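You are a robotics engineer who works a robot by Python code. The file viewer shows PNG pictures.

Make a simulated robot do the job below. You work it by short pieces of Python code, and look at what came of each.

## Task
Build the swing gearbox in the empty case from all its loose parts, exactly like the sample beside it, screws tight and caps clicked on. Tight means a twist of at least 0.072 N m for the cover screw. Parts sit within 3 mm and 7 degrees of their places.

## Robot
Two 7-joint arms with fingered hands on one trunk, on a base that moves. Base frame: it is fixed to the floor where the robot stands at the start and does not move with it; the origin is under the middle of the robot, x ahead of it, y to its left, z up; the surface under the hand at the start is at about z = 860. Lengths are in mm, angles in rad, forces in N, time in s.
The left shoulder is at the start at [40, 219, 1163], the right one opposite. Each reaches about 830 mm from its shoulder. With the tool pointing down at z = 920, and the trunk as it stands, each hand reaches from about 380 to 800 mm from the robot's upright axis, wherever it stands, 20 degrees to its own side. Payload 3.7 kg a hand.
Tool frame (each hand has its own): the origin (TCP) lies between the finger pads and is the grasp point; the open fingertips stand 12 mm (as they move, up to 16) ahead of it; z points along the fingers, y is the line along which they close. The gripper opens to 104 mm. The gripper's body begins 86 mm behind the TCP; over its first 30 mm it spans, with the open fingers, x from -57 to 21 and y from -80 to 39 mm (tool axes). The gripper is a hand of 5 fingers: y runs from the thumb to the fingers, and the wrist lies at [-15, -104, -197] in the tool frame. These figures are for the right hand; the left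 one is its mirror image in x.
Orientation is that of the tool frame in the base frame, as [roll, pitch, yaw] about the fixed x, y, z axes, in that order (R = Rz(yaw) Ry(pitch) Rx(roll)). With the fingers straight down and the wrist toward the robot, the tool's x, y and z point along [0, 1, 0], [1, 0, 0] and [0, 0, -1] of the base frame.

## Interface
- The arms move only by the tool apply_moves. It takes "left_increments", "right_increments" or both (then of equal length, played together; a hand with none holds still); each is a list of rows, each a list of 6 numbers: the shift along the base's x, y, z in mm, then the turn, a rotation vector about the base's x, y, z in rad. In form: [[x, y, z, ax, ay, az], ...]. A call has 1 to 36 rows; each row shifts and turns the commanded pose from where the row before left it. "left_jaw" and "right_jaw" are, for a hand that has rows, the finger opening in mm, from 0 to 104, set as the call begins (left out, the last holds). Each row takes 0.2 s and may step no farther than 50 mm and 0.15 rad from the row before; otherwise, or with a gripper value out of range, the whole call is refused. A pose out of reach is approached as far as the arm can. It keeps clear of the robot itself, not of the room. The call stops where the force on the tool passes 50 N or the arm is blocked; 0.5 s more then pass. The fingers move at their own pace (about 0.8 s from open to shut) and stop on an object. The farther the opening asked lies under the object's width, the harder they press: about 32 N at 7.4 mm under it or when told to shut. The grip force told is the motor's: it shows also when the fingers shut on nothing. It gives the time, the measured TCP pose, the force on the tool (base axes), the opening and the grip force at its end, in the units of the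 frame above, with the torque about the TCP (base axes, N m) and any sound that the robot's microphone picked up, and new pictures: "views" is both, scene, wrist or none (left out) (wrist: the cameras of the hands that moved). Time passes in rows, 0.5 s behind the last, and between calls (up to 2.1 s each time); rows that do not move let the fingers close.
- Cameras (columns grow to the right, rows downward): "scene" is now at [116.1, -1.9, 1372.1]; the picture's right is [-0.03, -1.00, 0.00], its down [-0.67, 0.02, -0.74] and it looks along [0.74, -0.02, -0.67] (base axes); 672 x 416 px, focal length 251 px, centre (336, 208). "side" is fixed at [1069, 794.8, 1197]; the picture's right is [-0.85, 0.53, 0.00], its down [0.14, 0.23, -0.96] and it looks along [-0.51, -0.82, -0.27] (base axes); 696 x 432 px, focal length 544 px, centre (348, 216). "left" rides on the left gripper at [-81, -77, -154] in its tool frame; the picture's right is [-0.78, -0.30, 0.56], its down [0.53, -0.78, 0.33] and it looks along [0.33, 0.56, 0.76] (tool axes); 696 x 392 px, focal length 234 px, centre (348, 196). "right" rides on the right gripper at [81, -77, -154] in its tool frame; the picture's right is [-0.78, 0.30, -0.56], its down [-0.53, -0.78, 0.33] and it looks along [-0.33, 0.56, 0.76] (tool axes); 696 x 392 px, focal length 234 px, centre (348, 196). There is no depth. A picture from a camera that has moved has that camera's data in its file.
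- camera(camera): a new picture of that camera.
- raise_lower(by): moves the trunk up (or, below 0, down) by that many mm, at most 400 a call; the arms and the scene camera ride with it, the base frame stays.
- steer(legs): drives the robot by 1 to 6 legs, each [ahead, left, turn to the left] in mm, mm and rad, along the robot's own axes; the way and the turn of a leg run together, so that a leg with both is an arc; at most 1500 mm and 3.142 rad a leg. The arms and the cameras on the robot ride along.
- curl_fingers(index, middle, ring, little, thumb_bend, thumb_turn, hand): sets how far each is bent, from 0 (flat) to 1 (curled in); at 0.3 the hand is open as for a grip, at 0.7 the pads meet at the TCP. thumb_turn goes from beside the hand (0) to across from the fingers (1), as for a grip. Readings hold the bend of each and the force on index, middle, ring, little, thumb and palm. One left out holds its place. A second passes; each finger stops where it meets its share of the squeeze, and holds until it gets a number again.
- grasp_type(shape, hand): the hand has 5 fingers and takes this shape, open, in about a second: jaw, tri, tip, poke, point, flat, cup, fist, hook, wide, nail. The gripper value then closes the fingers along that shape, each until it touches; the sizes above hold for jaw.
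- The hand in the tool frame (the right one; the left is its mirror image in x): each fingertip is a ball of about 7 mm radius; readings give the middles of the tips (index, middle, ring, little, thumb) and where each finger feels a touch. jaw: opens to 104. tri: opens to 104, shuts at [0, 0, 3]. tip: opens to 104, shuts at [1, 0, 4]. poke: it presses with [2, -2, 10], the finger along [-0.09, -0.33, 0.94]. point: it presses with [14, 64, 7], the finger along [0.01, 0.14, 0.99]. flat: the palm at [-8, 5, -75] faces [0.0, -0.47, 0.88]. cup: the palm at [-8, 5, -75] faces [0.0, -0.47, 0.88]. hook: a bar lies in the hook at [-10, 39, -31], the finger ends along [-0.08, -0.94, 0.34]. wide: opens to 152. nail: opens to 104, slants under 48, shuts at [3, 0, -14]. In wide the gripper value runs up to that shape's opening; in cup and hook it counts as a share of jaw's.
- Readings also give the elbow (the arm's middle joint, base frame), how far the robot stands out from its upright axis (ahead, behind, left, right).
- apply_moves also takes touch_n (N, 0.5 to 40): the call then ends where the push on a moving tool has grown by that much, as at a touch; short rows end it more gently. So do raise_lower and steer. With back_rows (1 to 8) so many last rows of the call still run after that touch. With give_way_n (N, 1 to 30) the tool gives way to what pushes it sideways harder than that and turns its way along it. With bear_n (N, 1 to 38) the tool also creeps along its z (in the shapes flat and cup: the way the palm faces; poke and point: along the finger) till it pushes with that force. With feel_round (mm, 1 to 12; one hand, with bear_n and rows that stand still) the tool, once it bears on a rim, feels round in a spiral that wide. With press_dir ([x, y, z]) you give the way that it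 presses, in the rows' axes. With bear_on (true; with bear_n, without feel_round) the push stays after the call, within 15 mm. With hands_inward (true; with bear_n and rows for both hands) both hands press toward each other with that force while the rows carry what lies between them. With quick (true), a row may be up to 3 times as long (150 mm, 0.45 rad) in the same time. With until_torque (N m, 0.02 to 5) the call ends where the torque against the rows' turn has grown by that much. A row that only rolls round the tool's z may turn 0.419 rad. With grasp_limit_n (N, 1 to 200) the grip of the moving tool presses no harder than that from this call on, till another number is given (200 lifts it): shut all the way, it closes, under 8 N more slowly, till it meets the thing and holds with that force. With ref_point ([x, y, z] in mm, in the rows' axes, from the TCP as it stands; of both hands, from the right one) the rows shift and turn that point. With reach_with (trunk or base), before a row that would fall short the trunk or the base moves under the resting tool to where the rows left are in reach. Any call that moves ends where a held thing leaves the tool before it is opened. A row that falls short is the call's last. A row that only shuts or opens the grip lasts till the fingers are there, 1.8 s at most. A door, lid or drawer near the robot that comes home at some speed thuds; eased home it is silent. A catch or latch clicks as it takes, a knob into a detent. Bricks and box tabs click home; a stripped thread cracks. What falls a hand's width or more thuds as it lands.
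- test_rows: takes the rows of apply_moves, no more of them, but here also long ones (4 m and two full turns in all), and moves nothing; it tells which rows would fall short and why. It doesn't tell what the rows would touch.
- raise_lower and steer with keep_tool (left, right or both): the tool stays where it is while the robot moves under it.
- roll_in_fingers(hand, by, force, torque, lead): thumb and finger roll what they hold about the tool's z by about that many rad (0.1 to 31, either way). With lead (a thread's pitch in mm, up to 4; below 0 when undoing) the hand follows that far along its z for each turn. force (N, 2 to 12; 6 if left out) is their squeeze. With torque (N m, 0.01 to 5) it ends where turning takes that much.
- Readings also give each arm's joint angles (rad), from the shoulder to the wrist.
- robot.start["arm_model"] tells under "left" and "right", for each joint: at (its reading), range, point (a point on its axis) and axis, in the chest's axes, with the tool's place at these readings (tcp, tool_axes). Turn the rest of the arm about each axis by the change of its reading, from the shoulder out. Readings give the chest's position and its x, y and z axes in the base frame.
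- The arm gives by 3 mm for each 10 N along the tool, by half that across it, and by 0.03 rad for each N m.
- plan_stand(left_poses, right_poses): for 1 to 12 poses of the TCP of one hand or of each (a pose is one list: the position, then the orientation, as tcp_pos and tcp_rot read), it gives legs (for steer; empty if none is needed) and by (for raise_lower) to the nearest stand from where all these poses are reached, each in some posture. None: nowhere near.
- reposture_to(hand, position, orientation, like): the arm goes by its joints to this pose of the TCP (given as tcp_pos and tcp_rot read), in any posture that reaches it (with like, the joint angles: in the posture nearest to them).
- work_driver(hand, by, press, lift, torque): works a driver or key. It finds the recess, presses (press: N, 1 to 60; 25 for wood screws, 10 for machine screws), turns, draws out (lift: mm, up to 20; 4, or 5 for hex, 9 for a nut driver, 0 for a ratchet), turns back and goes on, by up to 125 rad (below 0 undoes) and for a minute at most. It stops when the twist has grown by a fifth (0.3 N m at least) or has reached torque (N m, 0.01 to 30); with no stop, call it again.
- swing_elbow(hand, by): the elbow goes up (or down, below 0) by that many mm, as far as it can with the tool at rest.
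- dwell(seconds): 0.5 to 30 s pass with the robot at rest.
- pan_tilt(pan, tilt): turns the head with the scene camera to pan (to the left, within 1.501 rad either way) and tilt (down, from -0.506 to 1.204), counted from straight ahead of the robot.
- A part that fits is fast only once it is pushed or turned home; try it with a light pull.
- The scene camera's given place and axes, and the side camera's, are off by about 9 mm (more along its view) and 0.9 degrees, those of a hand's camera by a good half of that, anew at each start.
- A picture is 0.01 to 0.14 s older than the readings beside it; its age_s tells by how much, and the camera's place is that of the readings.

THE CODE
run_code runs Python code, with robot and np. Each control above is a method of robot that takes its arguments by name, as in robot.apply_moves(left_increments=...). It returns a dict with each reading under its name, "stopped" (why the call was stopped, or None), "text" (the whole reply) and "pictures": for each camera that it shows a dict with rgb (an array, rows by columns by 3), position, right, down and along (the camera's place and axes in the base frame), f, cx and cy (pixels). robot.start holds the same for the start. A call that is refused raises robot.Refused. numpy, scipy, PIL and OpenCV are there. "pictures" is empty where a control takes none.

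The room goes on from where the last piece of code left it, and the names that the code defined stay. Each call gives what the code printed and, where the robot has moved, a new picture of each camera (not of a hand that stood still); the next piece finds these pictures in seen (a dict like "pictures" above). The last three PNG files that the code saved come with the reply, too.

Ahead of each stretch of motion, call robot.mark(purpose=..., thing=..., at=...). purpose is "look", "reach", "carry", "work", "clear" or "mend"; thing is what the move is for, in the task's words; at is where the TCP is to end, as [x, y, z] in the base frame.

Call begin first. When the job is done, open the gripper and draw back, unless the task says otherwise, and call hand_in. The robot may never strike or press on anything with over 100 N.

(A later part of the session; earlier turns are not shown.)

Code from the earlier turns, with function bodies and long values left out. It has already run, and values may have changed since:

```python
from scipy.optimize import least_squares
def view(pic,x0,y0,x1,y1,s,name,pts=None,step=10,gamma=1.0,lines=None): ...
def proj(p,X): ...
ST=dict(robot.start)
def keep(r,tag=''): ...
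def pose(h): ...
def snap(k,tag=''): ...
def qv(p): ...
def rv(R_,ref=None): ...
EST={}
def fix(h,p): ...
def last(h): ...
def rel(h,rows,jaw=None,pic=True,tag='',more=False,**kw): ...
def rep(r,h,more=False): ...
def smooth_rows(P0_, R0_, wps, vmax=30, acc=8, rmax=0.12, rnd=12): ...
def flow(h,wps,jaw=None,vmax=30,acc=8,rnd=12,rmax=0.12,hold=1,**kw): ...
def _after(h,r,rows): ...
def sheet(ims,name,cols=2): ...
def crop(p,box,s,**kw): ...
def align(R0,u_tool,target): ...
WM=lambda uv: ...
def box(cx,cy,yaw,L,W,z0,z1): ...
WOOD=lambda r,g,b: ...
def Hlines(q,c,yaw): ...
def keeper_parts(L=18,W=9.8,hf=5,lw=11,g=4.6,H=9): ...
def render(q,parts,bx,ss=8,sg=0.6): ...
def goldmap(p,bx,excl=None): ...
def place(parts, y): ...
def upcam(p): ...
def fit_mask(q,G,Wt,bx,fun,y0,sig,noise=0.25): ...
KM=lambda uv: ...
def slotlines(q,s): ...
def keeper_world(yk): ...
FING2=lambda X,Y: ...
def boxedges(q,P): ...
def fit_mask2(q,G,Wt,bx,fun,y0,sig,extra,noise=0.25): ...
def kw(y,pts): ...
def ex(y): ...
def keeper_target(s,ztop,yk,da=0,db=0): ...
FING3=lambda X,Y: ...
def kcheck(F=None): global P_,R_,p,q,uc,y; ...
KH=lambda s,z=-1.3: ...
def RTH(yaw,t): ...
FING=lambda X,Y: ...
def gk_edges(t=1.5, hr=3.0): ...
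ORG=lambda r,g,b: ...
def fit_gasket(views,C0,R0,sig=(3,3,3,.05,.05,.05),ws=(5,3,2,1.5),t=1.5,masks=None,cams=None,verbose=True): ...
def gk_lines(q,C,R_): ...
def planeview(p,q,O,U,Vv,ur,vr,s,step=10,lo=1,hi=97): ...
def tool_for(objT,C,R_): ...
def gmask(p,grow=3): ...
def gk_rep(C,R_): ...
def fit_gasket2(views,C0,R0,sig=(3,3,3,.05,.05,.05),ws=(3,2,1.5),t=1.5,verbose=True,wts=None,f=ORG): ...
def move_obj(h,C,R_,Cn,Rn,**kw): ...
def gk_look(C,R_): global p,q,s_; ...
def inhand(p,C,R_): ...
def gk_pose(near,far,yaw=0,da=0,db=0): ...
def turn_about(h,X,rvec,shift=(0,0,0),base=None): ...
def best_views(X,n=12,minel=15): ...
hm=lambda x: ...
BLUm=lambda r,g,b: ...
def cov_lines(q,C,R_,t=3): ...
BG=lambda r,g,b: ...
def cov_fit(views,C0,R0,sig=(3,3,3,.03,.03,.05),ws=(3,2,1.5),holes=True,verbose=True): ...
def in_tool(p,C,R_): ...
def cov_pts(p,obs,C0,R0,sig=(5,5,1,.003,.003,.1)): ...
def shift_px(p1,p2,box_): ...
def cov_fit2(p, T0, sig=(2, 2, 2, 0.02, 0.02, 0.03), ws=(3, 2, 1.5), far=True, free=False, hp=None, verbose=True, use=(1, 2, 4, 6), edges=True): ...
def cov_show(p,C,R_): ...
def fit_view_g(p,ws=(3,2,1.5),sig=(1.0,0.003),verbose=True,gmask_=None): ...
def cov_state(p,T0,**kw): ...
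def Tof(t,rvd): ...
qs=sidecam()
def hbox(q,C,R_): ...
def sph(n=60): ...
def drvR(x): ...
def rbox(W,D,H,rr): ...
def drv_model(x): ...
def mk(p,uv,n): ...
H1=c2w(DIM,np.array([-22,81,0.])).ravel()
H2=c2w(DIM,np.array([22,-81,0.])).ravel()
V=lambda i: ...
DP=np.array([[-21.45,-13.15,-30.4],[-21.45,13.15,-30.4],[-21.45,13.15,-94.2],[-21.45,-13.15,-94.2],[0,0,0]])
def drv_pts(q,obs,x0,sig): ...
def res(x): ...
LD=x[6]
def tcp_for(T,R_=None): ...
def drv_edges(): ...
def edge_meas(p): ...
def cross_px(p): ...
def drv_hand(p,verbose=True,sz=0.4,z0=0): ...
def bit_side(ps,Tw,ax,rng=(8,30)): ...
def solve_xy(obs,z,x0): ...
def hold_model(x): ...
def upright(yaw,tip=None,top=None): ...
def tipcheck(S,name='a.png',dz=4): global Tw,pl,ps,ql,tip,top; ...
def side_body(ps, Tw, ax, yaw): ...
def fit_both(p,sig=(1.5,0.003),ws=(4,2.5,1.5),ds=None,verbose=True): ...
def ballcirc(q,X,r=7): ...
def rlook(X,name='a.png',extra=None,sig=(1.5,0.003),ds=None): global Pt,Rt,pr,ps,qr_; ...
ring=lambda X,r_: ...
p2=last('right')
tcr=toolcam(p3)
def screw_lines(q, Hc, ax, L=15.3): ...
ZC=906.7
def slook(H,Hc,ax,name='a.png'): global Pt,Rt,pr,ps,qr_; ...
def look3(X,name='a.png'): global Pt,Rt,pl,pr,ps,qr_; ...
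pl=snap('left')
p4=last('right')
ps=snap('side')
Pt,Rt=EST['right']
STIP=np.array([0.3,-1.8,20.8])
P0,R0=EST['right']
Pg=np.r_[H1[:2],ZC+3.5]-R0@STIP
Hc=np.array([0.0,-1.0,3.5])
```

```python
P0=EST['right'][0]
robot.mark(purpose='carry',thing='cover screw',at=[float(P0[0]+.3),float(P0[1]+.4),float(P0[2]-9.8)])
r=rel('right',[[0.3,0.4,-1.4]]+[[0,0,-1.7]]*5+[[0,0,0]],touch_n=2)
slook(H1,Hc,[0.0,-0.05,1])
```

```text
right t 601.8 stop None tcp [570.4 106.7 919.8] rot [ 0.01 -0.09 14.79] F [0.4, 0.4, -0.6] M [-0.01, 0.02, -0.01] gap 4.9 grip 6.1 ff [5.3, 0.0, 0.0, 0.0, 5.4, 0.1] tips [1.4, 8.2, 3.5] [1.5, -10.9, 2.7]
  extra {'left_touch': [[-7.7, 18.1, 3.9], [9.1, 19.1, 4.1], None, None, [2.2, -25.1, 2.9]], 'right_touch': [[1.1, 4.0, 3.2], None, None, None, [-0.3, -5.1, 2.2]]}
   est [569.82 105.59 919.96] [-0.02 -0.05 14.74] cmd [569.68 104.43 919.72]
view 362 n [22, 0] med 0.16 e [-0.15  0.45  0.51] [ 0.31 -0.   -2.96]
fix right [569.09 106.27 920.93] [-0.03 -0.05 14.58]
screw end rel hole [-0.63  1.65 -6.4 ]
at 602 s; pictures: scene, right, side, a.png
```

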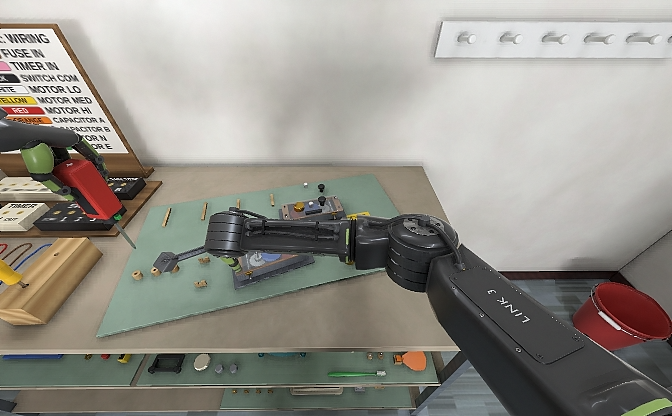

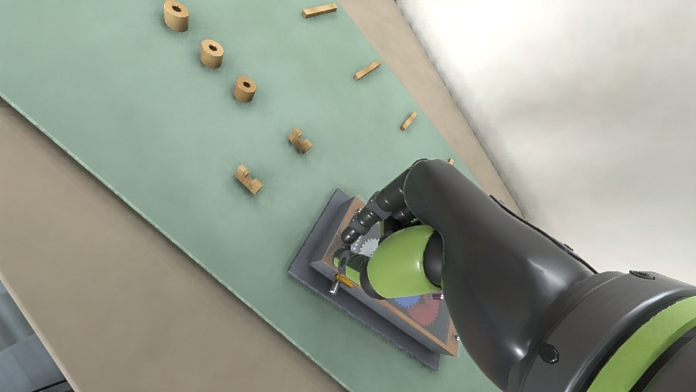

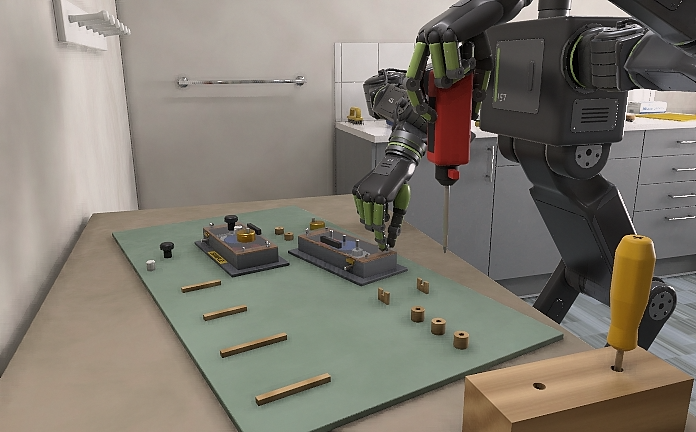

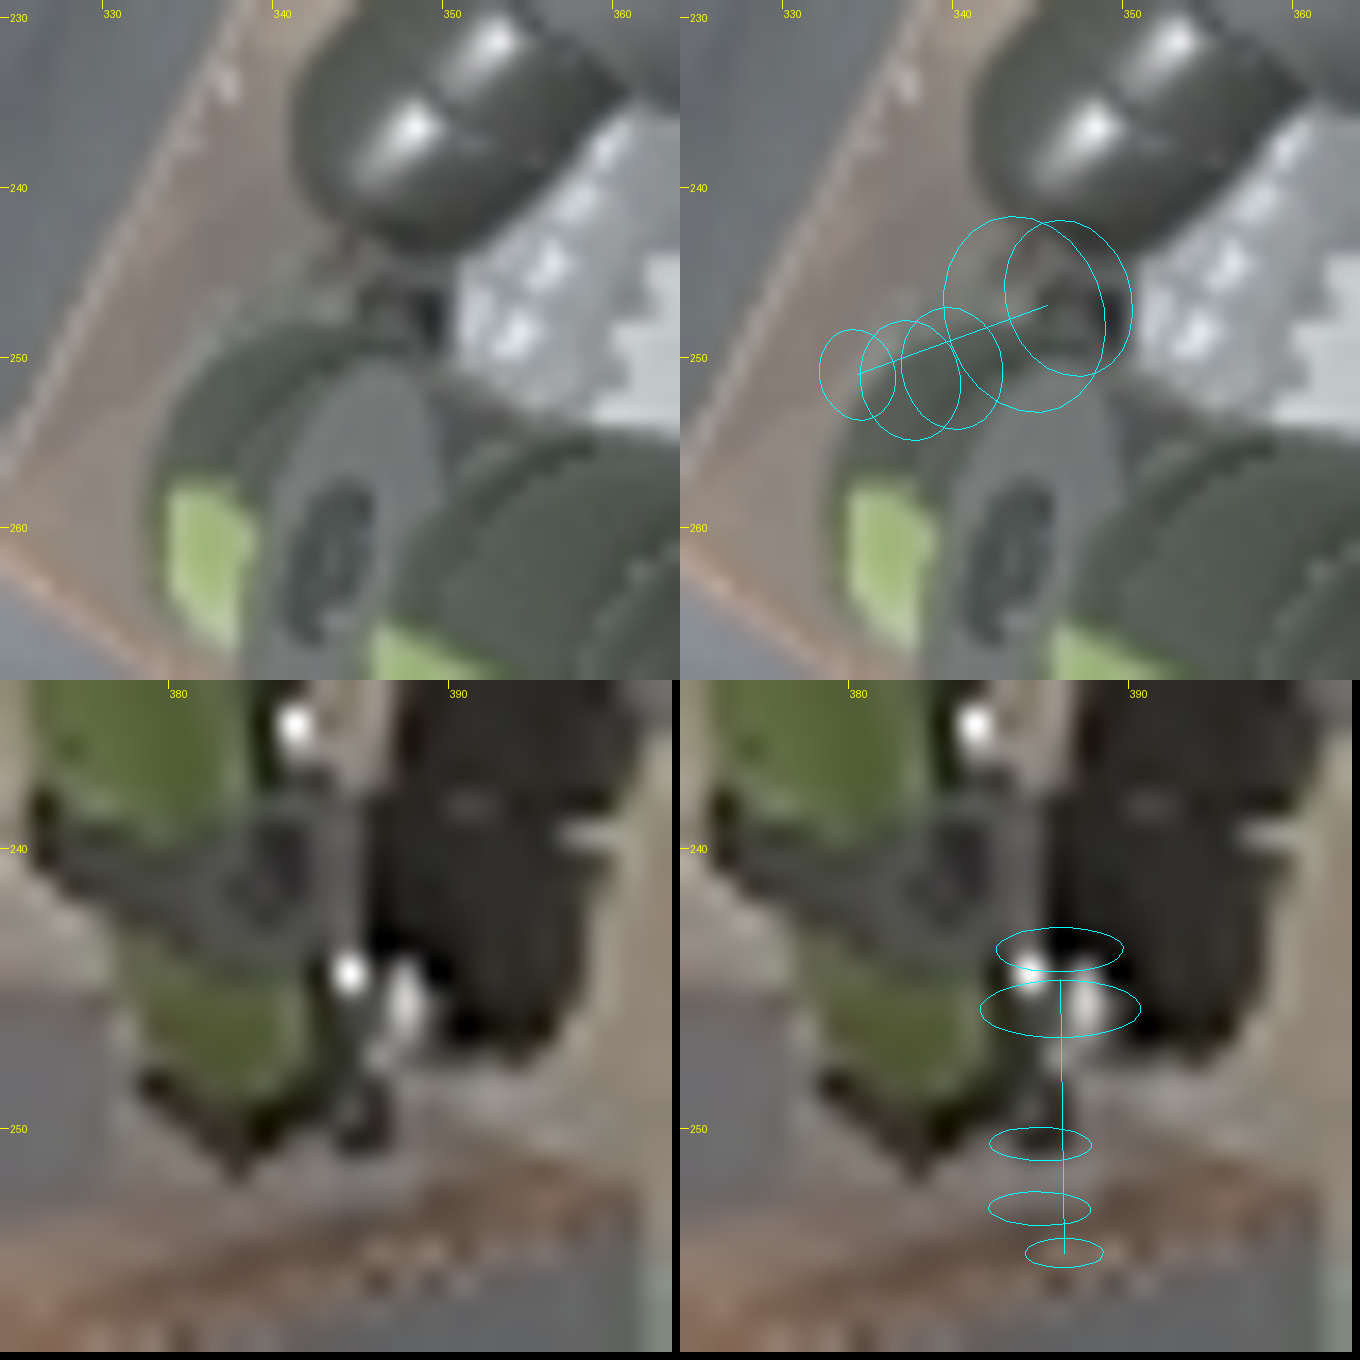

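```python
P0=EST['right'][0]
robot.mark(purpose='clear',thing='cover screw',at=[float(v) for v in P0])
r=rel('right',[[0,0,0]]*2,jaw=18)
look3(np.r_[H1[:2],ZC+8])
```

```text
right t 603.3 stop None tcp [570.4 106.8 919.9] rot [ 0.01 -0.09 14.79] F [-0.4, -0.1, 0.1] M [-0.03, 0.0, -0.02] gap 16.7 grip 0.1 ff [0.1, 0.0, 0.1, 0.1, 0.0, 0.0] tips [0.3, 16.5, 3.3] [-0.3, -16.9, 2.6]
  extra {'left_mean force': [-0.16, 0.0, -3.12], 'left_touch': [[-7.0, 18.1, 4.2], [9.8, 18.1, 4.0], None, None, [0.8, -24.1, 3.0]], 'right_mean force': [-0.11, -0.2, 0.0]}
   est [569.58 106.4  920.5 ] [-0.02 -0.06 14.69] cmd [569.09 106.27 920.93]
view 365 n [23, 0] med 0.13 e [-0.65  0.46  0.47] [-0.29  0.17 -0.74]
fix right [568.7  106.52 920.98] [-0.06 -0.03 14.7 ]
at 603 s; pictures: scene, right, side, a.png
```

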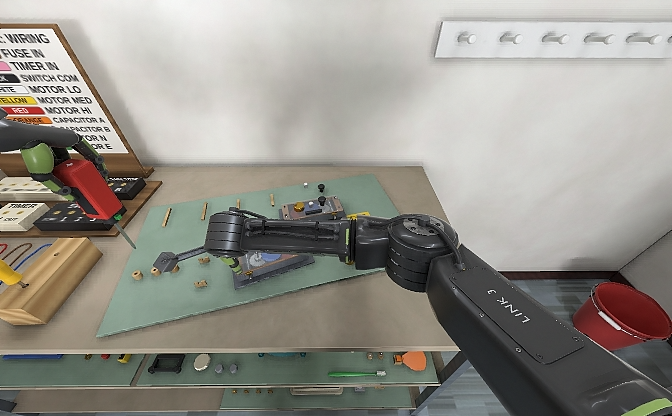

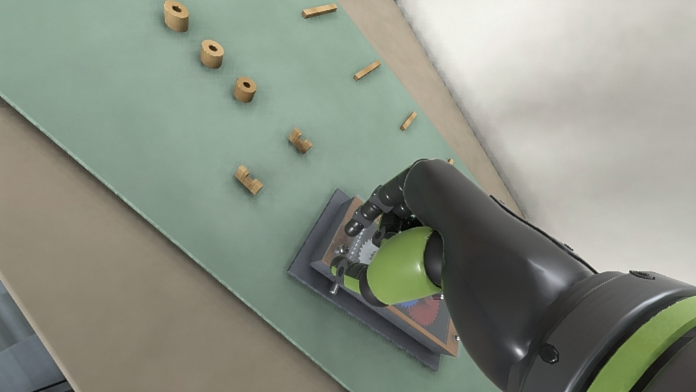

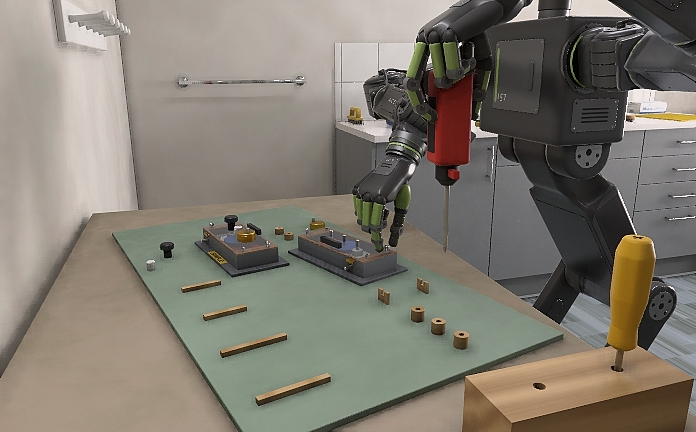

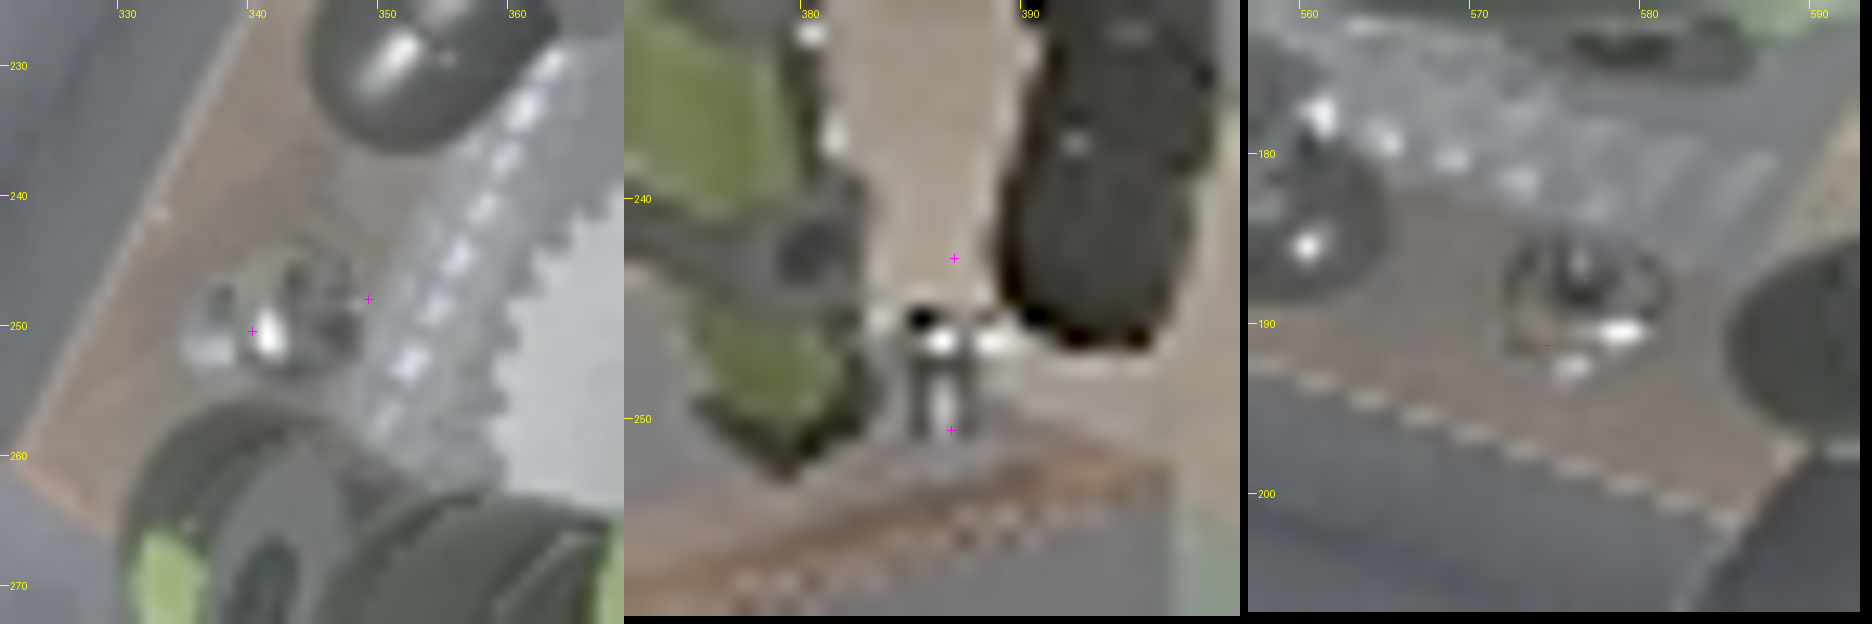

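```python
tip,top=drv_hand(pl); TIP=tip.copy(); TOP=top.copy(); fix('left',pl); EST['left']=((EST['left'][0]+pose('left')[0])/2,EST['left'][1])
HT=ZC+9.2; T1=np.r_[H1[:2],HT]; T2=np.r_[H2[:2],HT]
RU=upright(-35)
Pl,Rl=EST['left']; Pr,Rr=EST['right']
wl=[(tcp_for([585,170,960],RU),RU),(tcp_for([H1[0],H1[1],945],RU),RU),(tcp_for(T1+[0,0,10],RU),RU)]
wr=[(Pr+[0,0,30],None),(np.array([560,20,975.]),None),(np.array([540,-270,990.]),None)]
rl=smooth_rows(Pl,Rl,wl,26,6,0.12,14); rr=smooth_rows(Pr,Rr,wr,42,9,0.12,14); print(len(rl),len(rr))
Z=[0.]*6; rl=[Z]*4+rl+[Z]*2; rr=rr+[Z]*(len(rl)-len(rr)); fl=lambda R_:[list(map(float,x)) for x in R_]
t=robot.test_rows(left_increments=fl(rl),right_increments=fl(rr)); print(t['text'][:200])
if 'every row' in t['text']:
    robot.mark(purpose='reach',thing='cover screw',at=[float(v) for v in wl[-1][0]])
    r=keep(robot.apply_moves(left_increments=fl(rl),right_increments=fl(rr),views='wrist')); rep(r,'left',True); _after('left',r,np.array(rl)); _after('right',r,np.array(rr))
    tipcheck(T1)
```

```text
in hand: shift [ 1.41  0.15 -0.25] rot [ 0.25  2.64 -0.25] bias [-0.25 -0.14] tip [  6.89  -1.45 175.07] med 0.21
fix left [ 629.19  308.37 1150.24] [ -1.72   0.51 -21.17]
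13 14
every row is in reach
left fingertips at the last pose, as now bent (base frame): [[584.0, 88.0, 1096.0], [594.0, 101.0, 1095.0], [584.0, 131.0, 1163.0], [590.0, 142.0, 1169.0], [548.0, 123.0, 1097.0]
left t 607.3 stop None tcp [ 570.   105.  1099.3] rot [ -2.84   1.24 -35.  ] F [0.5, -0.6, -2.9] M [0.02, 0.0, 0.0] gap 27.3 grip 32.5 ff [15.1, 17.0, 0.0, 0.0, 32.1, 0.0] tips [-8.0, 20.7, 3.8] [-0.1, -27.4, 3.5]
  tips [[-8.0, 20.7, 3.8], [8.1, 20.6, 4.2], [24.9, -4.7, -64.5], [37.4, -5.1, -71.0], [-0.1, -27.4, 3.5]] q [1.293, 1.025, -0.92, 1.988, 1.323, -1.421, 0.518]
  extra {'left_mean force': [0.03, -0.02, -2.93], 'left_touch': [[-8.6, 17.6, 3.8], [8.3, 18.1, 3.3], None, None, [0.8, -24.0, 3.6]], 'right_mean force': [0.05, 0.2, -0.24]}
   est [ 570.83  104.91 1100.28] [ -2.99   1.15 -34.99] cmd [ 570.97  105.99 1101.07]
   est [ 539.94 -269.68  990.46] [-0.04 -0.07 14.74] cmd [ 540. -270.  990.]
view 369 left n 75 med 0.48 e [0.08 0.22 0.13] [-0.13 -0.42  0.45]
fix left [ 571.6   103.64 1100.37] [ -2.83   1.21 -34.97]
in hand: shift [0.5  0.06 0.05] rot [ 0.23  2.24 -0.19] bias [-0.29 -0.1 ] tip [  4.79  -1.48 175.43] med 0.23
tip [567.07 101.37 924.94] rel [-0.87 -2.78  9.04] axis [ 0.01 -0.    1.  ] side du -0.1
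at 607 s; pictures: scene, right, left, side, a.png
```

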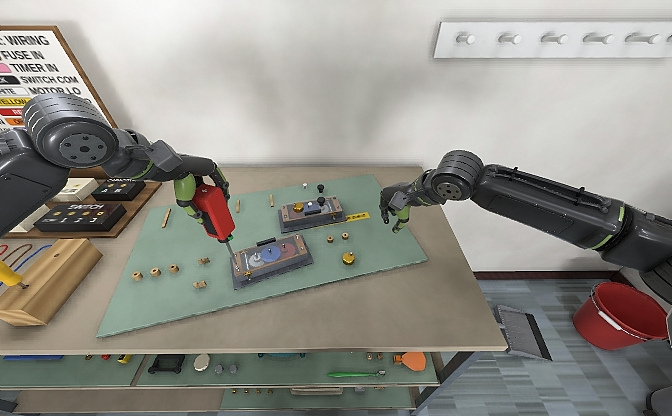

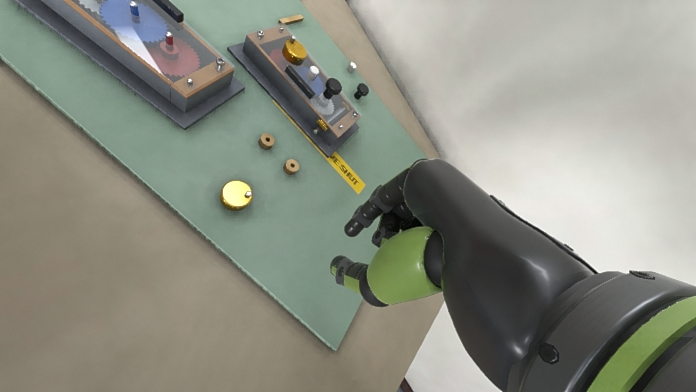

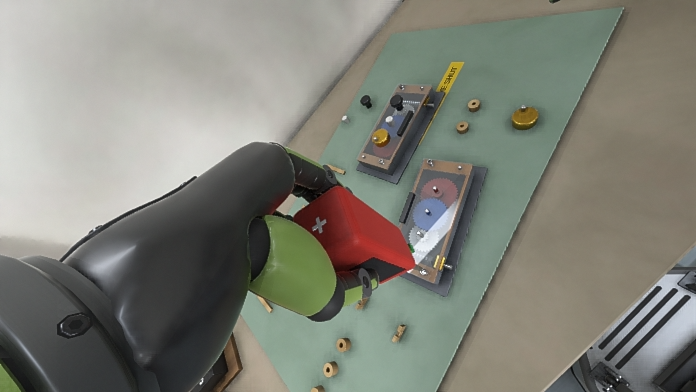

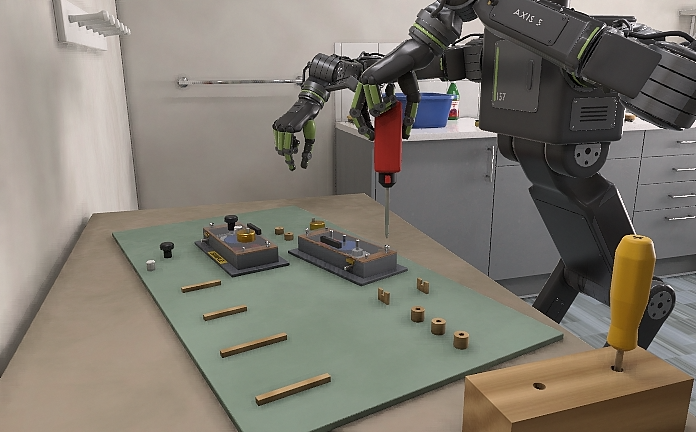

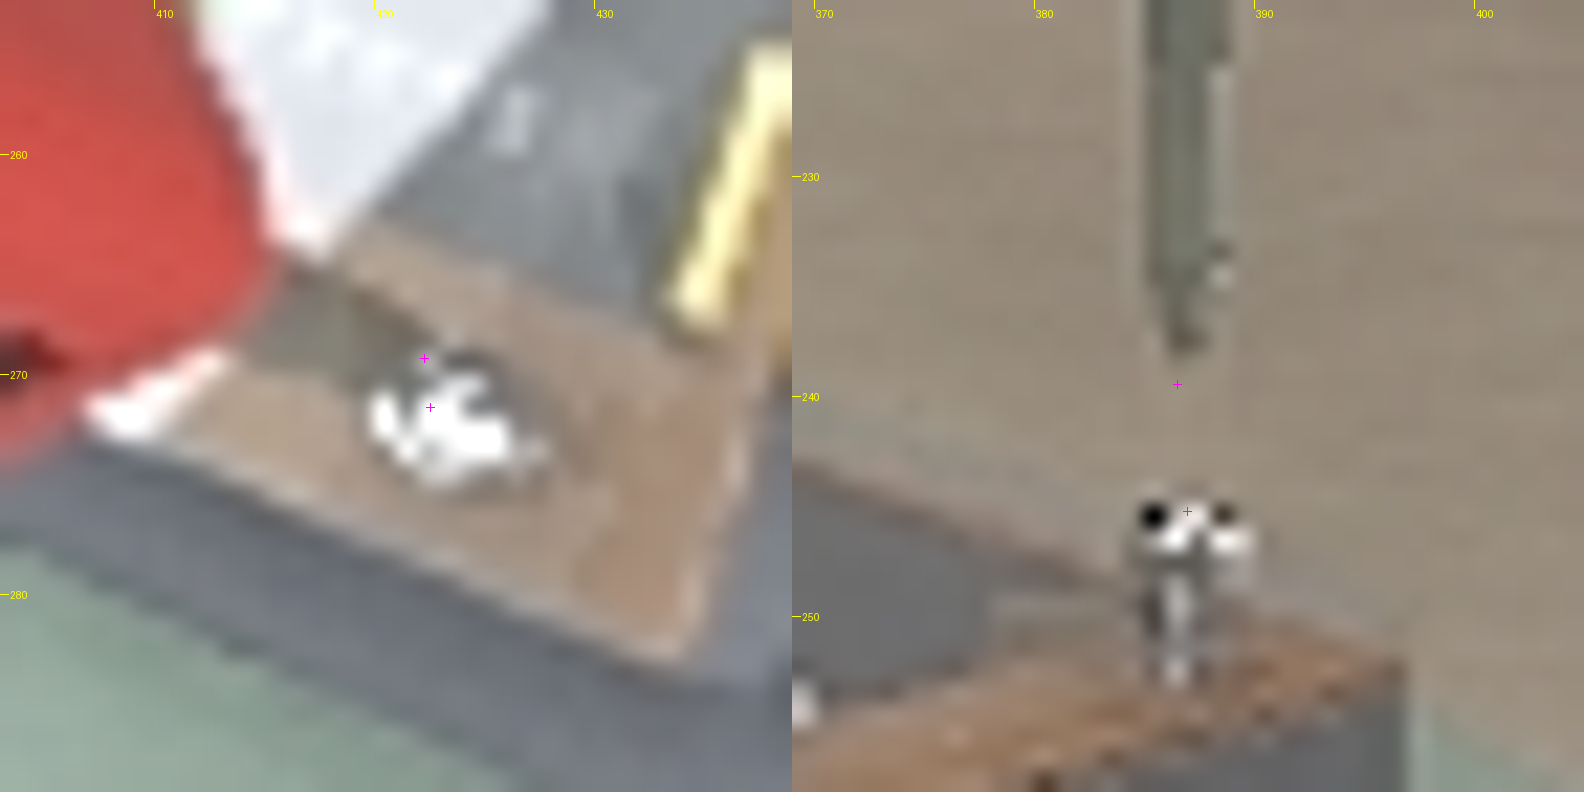

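```python
r=rel('left',[[1.5,2.7,-3],[0,0,-2.5],[0,0,0]])
tipcheck(T1)
```

```text
left t 608.0 stop None tcp [ 571.5  107.4 1094.8] rot [ -2.84   1.24 -35.  ] F [0.9, -0.2, -3.8] M [0.01, 0.02, -0.03] gap 27.3 grip 32.1 ff [15.6, 16.2, 0.1, 0.1, 31.8, 0.0] tips [-8.0, 20.7, 3.8] [-0.7, -27.7, 3.7]
  extra {'left_touch': [[-8.1, 17.8, 3.8], [7.6, 17.5, 4.3], None, None, [-1.6, -24.4, 3.3]]}
   est [ 572.16  106.83 1094.97] [ -2.85   1.23 -34.95] cmd [ 573.1   106.34 1094.87]
view 371 left n 74 med 0.56 e [ 0.49 -0.07 -0.33] [-0.4  -0.64  0.66]
fix left [ 572.16  106.86 1094.98] [ -2.89   1.19 -34.83]
in hand: shift [-0.02  0.09  0.08] rot [ 0.21  2.19 -1.27] bias [-0.35 -0.06] tip [  4.1   -1.5  175.47] med 0.22
tip [567.24 103.85 919.55] rel [-0.69 -0.3   3.65] axis [0.01 0.   1.  ] side du -0.42
at 608 s; pictures: scene, left, side, a.png
```

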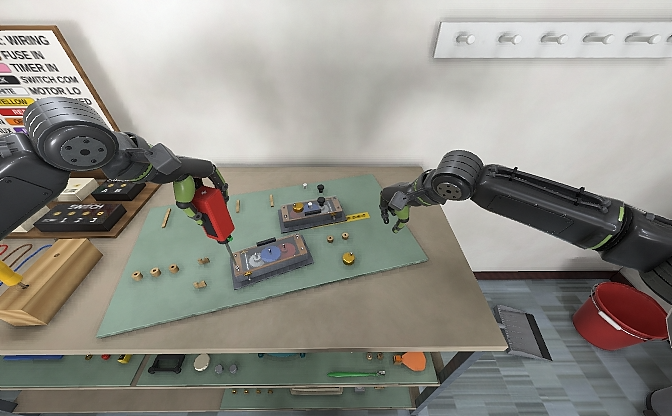

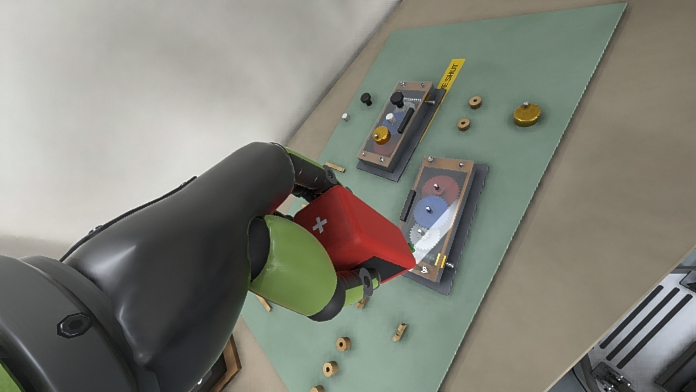

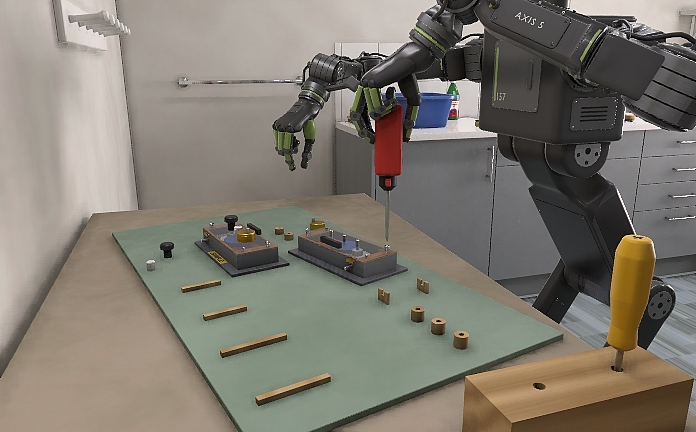

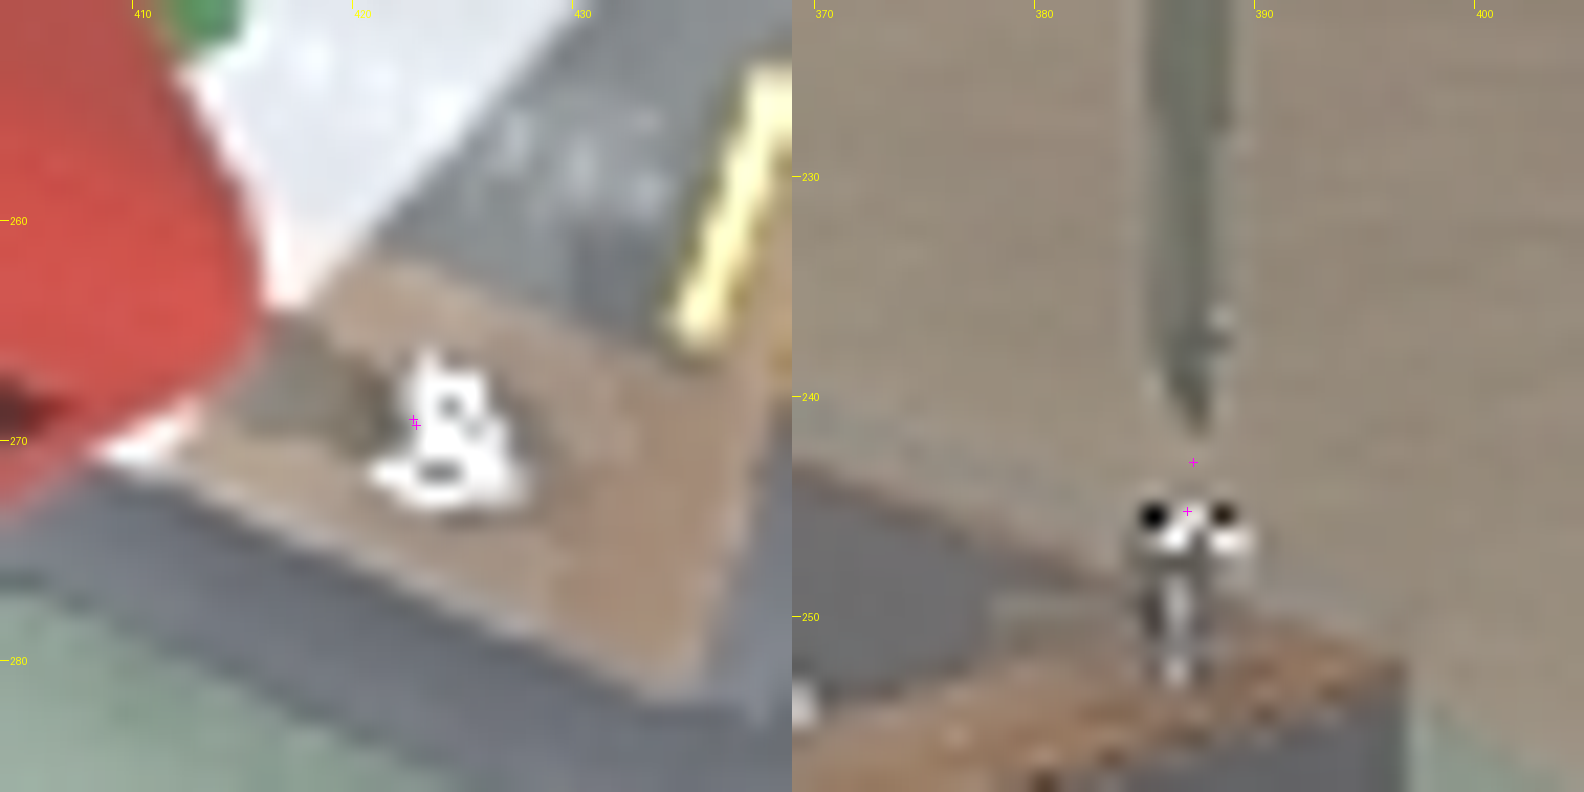

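```python
P0=EST['left'][0]
robot.mark(purpose='work',thing='cover screw',at=[float(P0[0]),float(P0[1]),float(P0[2]-14)])
r=keep(robot.work_driver(hand='left',by=70,press=15,lift=4,torque=0.12)); rep(r,'left',True); print(r['text'][-330:]); print(ST['left_elbow'])
EST['left']=pose('left'); snap('left')
tipcheck(T1,dz=0)
```

```text
left t 631.6 stop the twist has grown tcp [ 575.2  113.3 1079.1] rot [ -4.18  -0.89 -31.99] F [0.1, 1.1, -4.5] M [0.16, -0.16, 0.54] gap 26.7 grip 31.8 ff [22.7, 13.4, 0.0, 0.0, 35.2, 0.0] tips [-6.3, 21.8, 4.2] [-21.3, -27.7, 1.4]
  tips [[-6.3, 21.8, 4.2], [8.1, 15.4, 1.4], [24.9, -4.7, -64.5], [37.4, -5.1, -71.0], [-21.3, -27.7, 1.4]] q [1.208, 1.084, -0.906, 2.037, 1.258, -1.333, 0.565]
  extra {'left_touch': [[-7.1, 19.1, 3.8], [5.3, 12.2, 7.3], None, None, [-18.3, -23.3, 1.9]], 'heard': 'click', 'turned': 0.0}
l left (down, up): [-448.0, 23.0]
robot x, y, heading: [50.6, -0.7, -0.234]
stands out: [589.0, 307.0, 569.0, 510.0]
chest position: [55.6, -0.5, 1210.5]
chest axes: [[0.9733, -0.2294, -0.0031], [0.2294, 0.9733, -0.0008], [0.0032, 0.0001, 1.0]]
head pan, tilt: [-0.031, 0.733]
heard: click
turned: 0.0
stopped: the twist has grown
[355.9, 432.9, 1167.2]
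view 373 left n 75 med 0.43 e [ 0.45  0.23 -0.76] [ 0.26 -0.16  0.8 ]
fix left [ 574.04  112.98 1079.63] [ -4.22  -0.88 -31.99]
in hand: shift [-1.08 -0.07  0.13] rot [ 2.06  6.38 -2.21] bias [ 0.12 -0.09] tip [ 15.5   -7.53 174.34] med 0.97
tip [574.93 117.17 904.51] rel [  7.    13.03 -11.39] axis [-0.03 -0.05  1.  ] side du -1.87
at 632 s; pictures: scene, left, side, a.png
```

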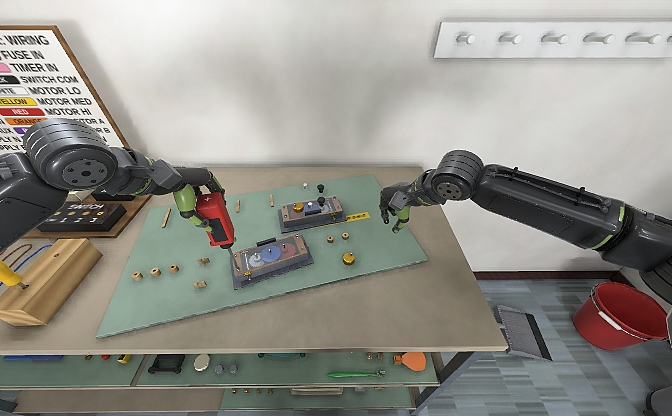

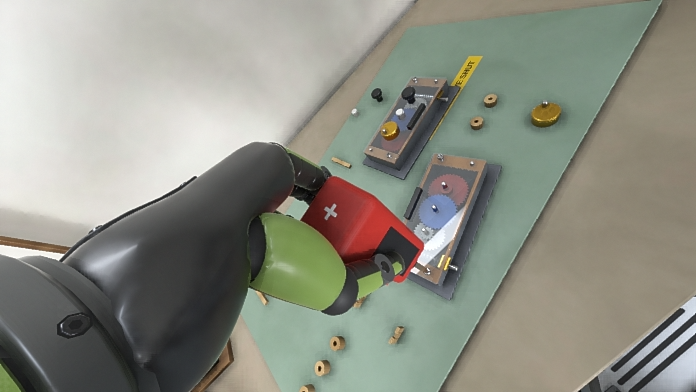

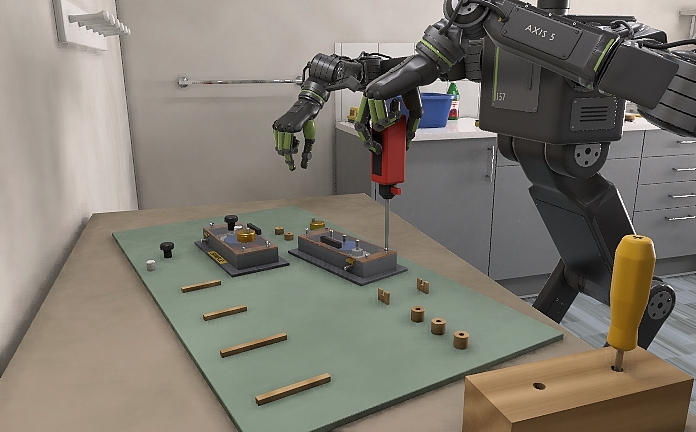

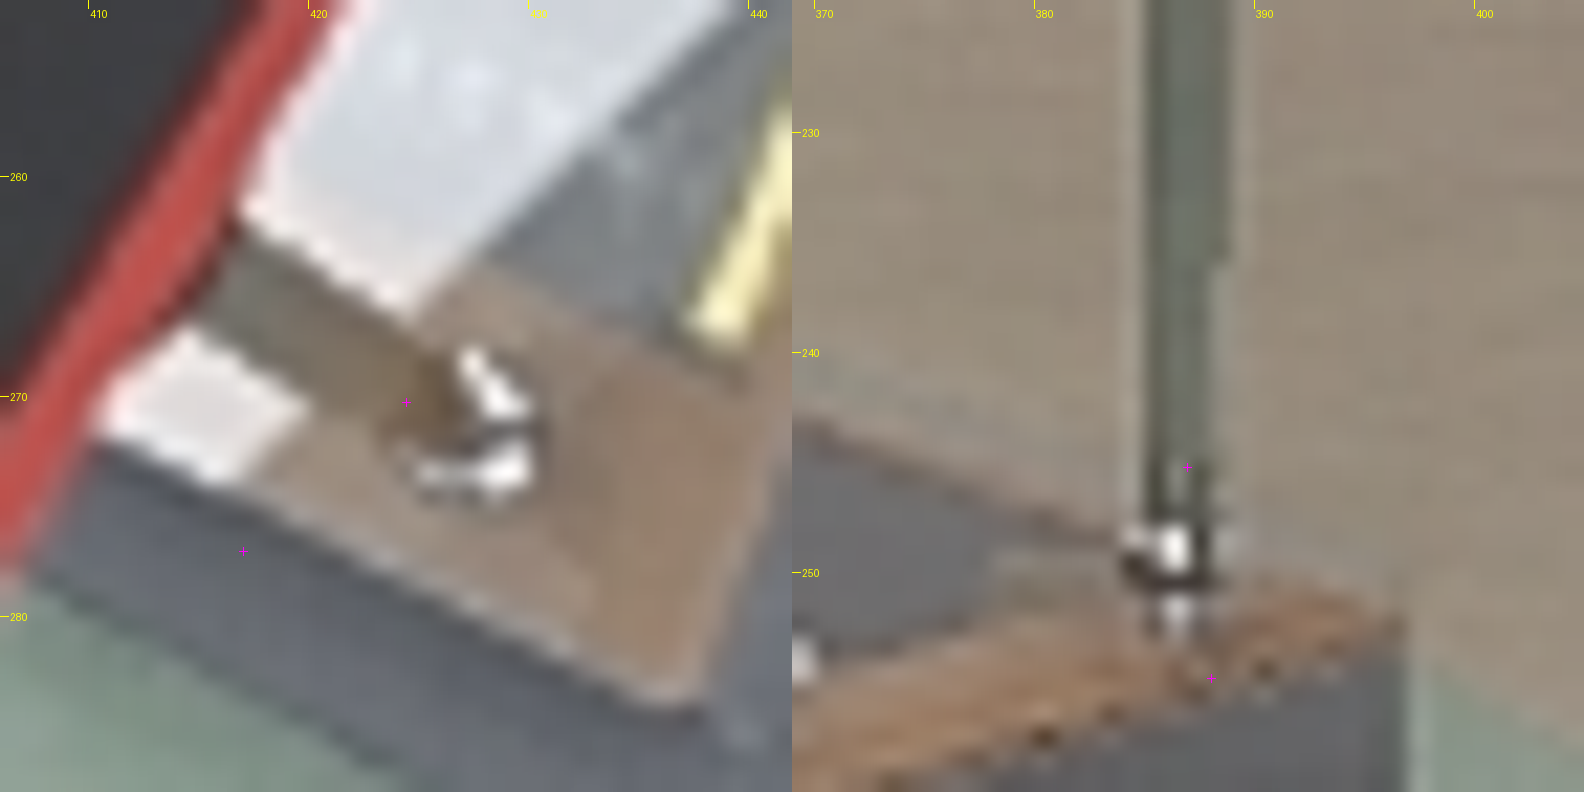

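```python
pr=snap('right'); pc=snap('scene')
view(pl,270,140,470,330,6,'a.png',gamma=0.75)
sheet([crop(ps,(345,70,435,270),5.5,gamma=0.75),crop(pc,(165,150,265,290),7.5,gamma=0.75)],'b.png',2)
```

```text
at 632 s; pictures: a.png, b.png
```

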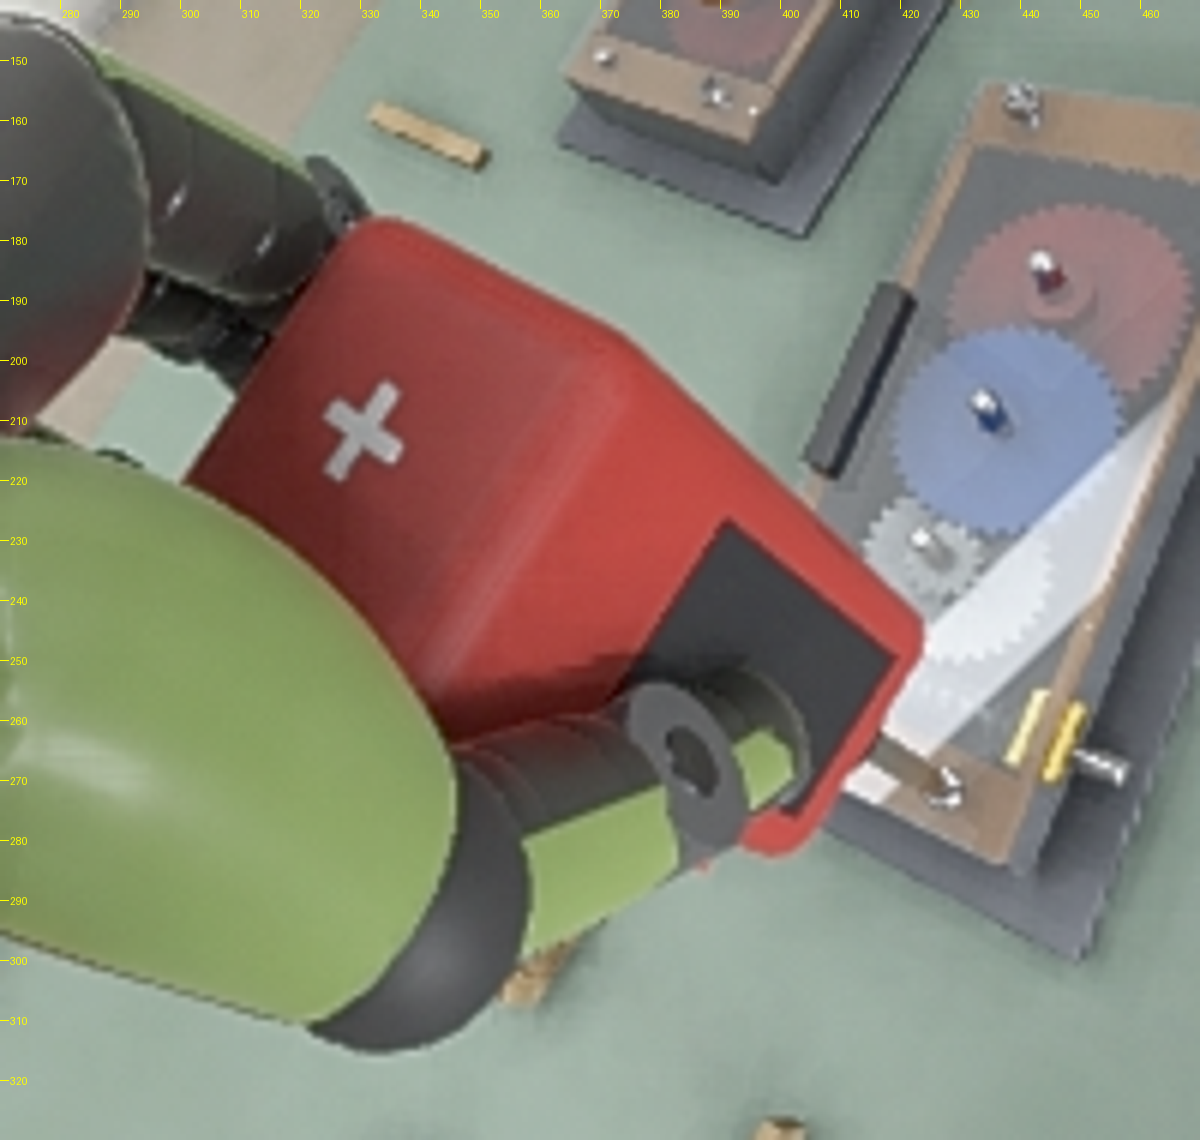

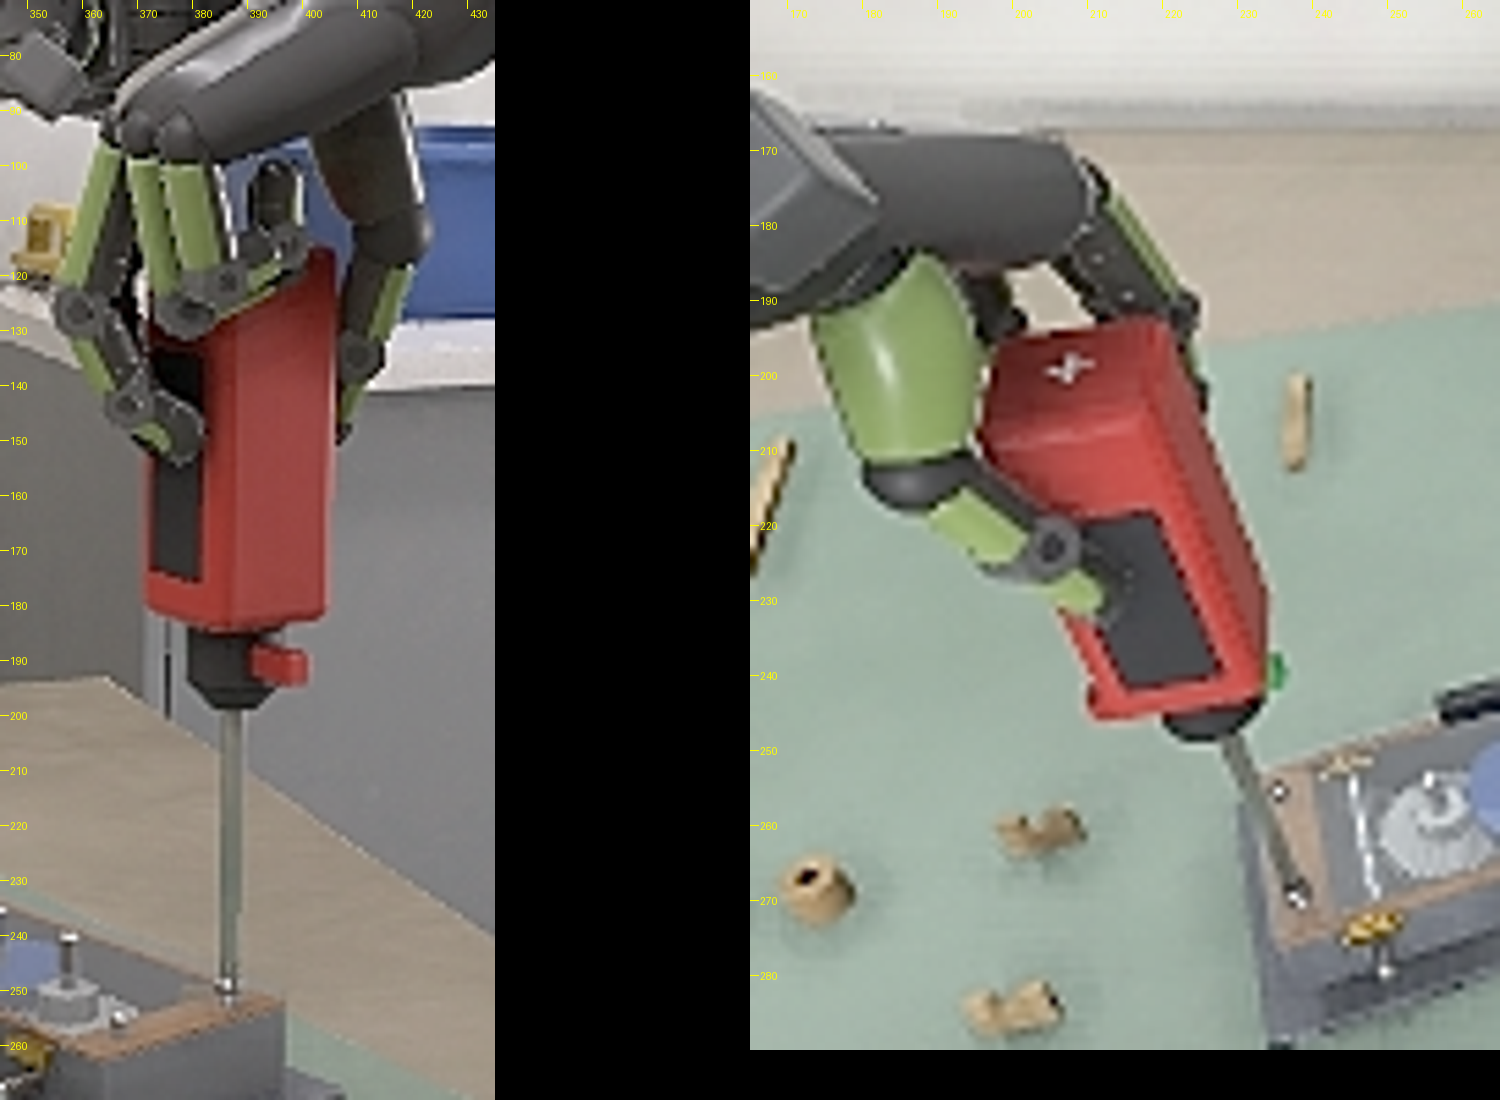

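```python
Pt,Rt=EST['left']; ql=qv(pl)
def res(x):
    R_=drvR(x); f=lambda P_: np.array(P_,float)@R_.T+x[:3]
    r=[proj(ql,f(DP[[0,3,2,4]]))-[[391,226.3],[419,249.5],[402.7,276],[330.7,211.7]]]
    return np.r_[np.concatenate(r).ravel()/0.5,(f([0,0,-LD])[:2]-H1[:2])/0.7]
o=least_squares(res,np.r_[570,105,1126,0,0,0.0],x_scale=[1,1,1,.01,.01,.01]); xq=o.x; Rq=drvR(xq)
print(xq[:3],np.degrees(xq[3:]),o.fun.round(1)); print('tip',xq[:3]-LD*Rq[:,2],'in tool: top',Rt.T@(xq[:3]-Pt),'tip',Rt.T@(xq[:3]-LD*Rq[:,2]-Pt),'grip',Rt.T@(xq[:3]-49*Rq[:,2]-Pt))
print('hand yaw',rv(Rt), TIP,TOP)
```

```text
[ 567.26  101.58 1125.66] [ 0.62 -0.17 -0.79] [-0.2 -0.5  0.5 -0.2 -0.7  0.6  0.3  0.3 -0.  -0.2]
tip [567.93 103.98 904.32] in tool: top [-16.25   1.86 -45.02] tip [  0.65  -6.5  175.51] grip [-12.51   0.01   3.8 ]
hand yaw [ -4.22  -0.88 -31.99] [  6.89  -1.45 175.07] [ -5.92  -1.43 -45.93]
at 632 s; pictures: none, as the robot has not moved
```

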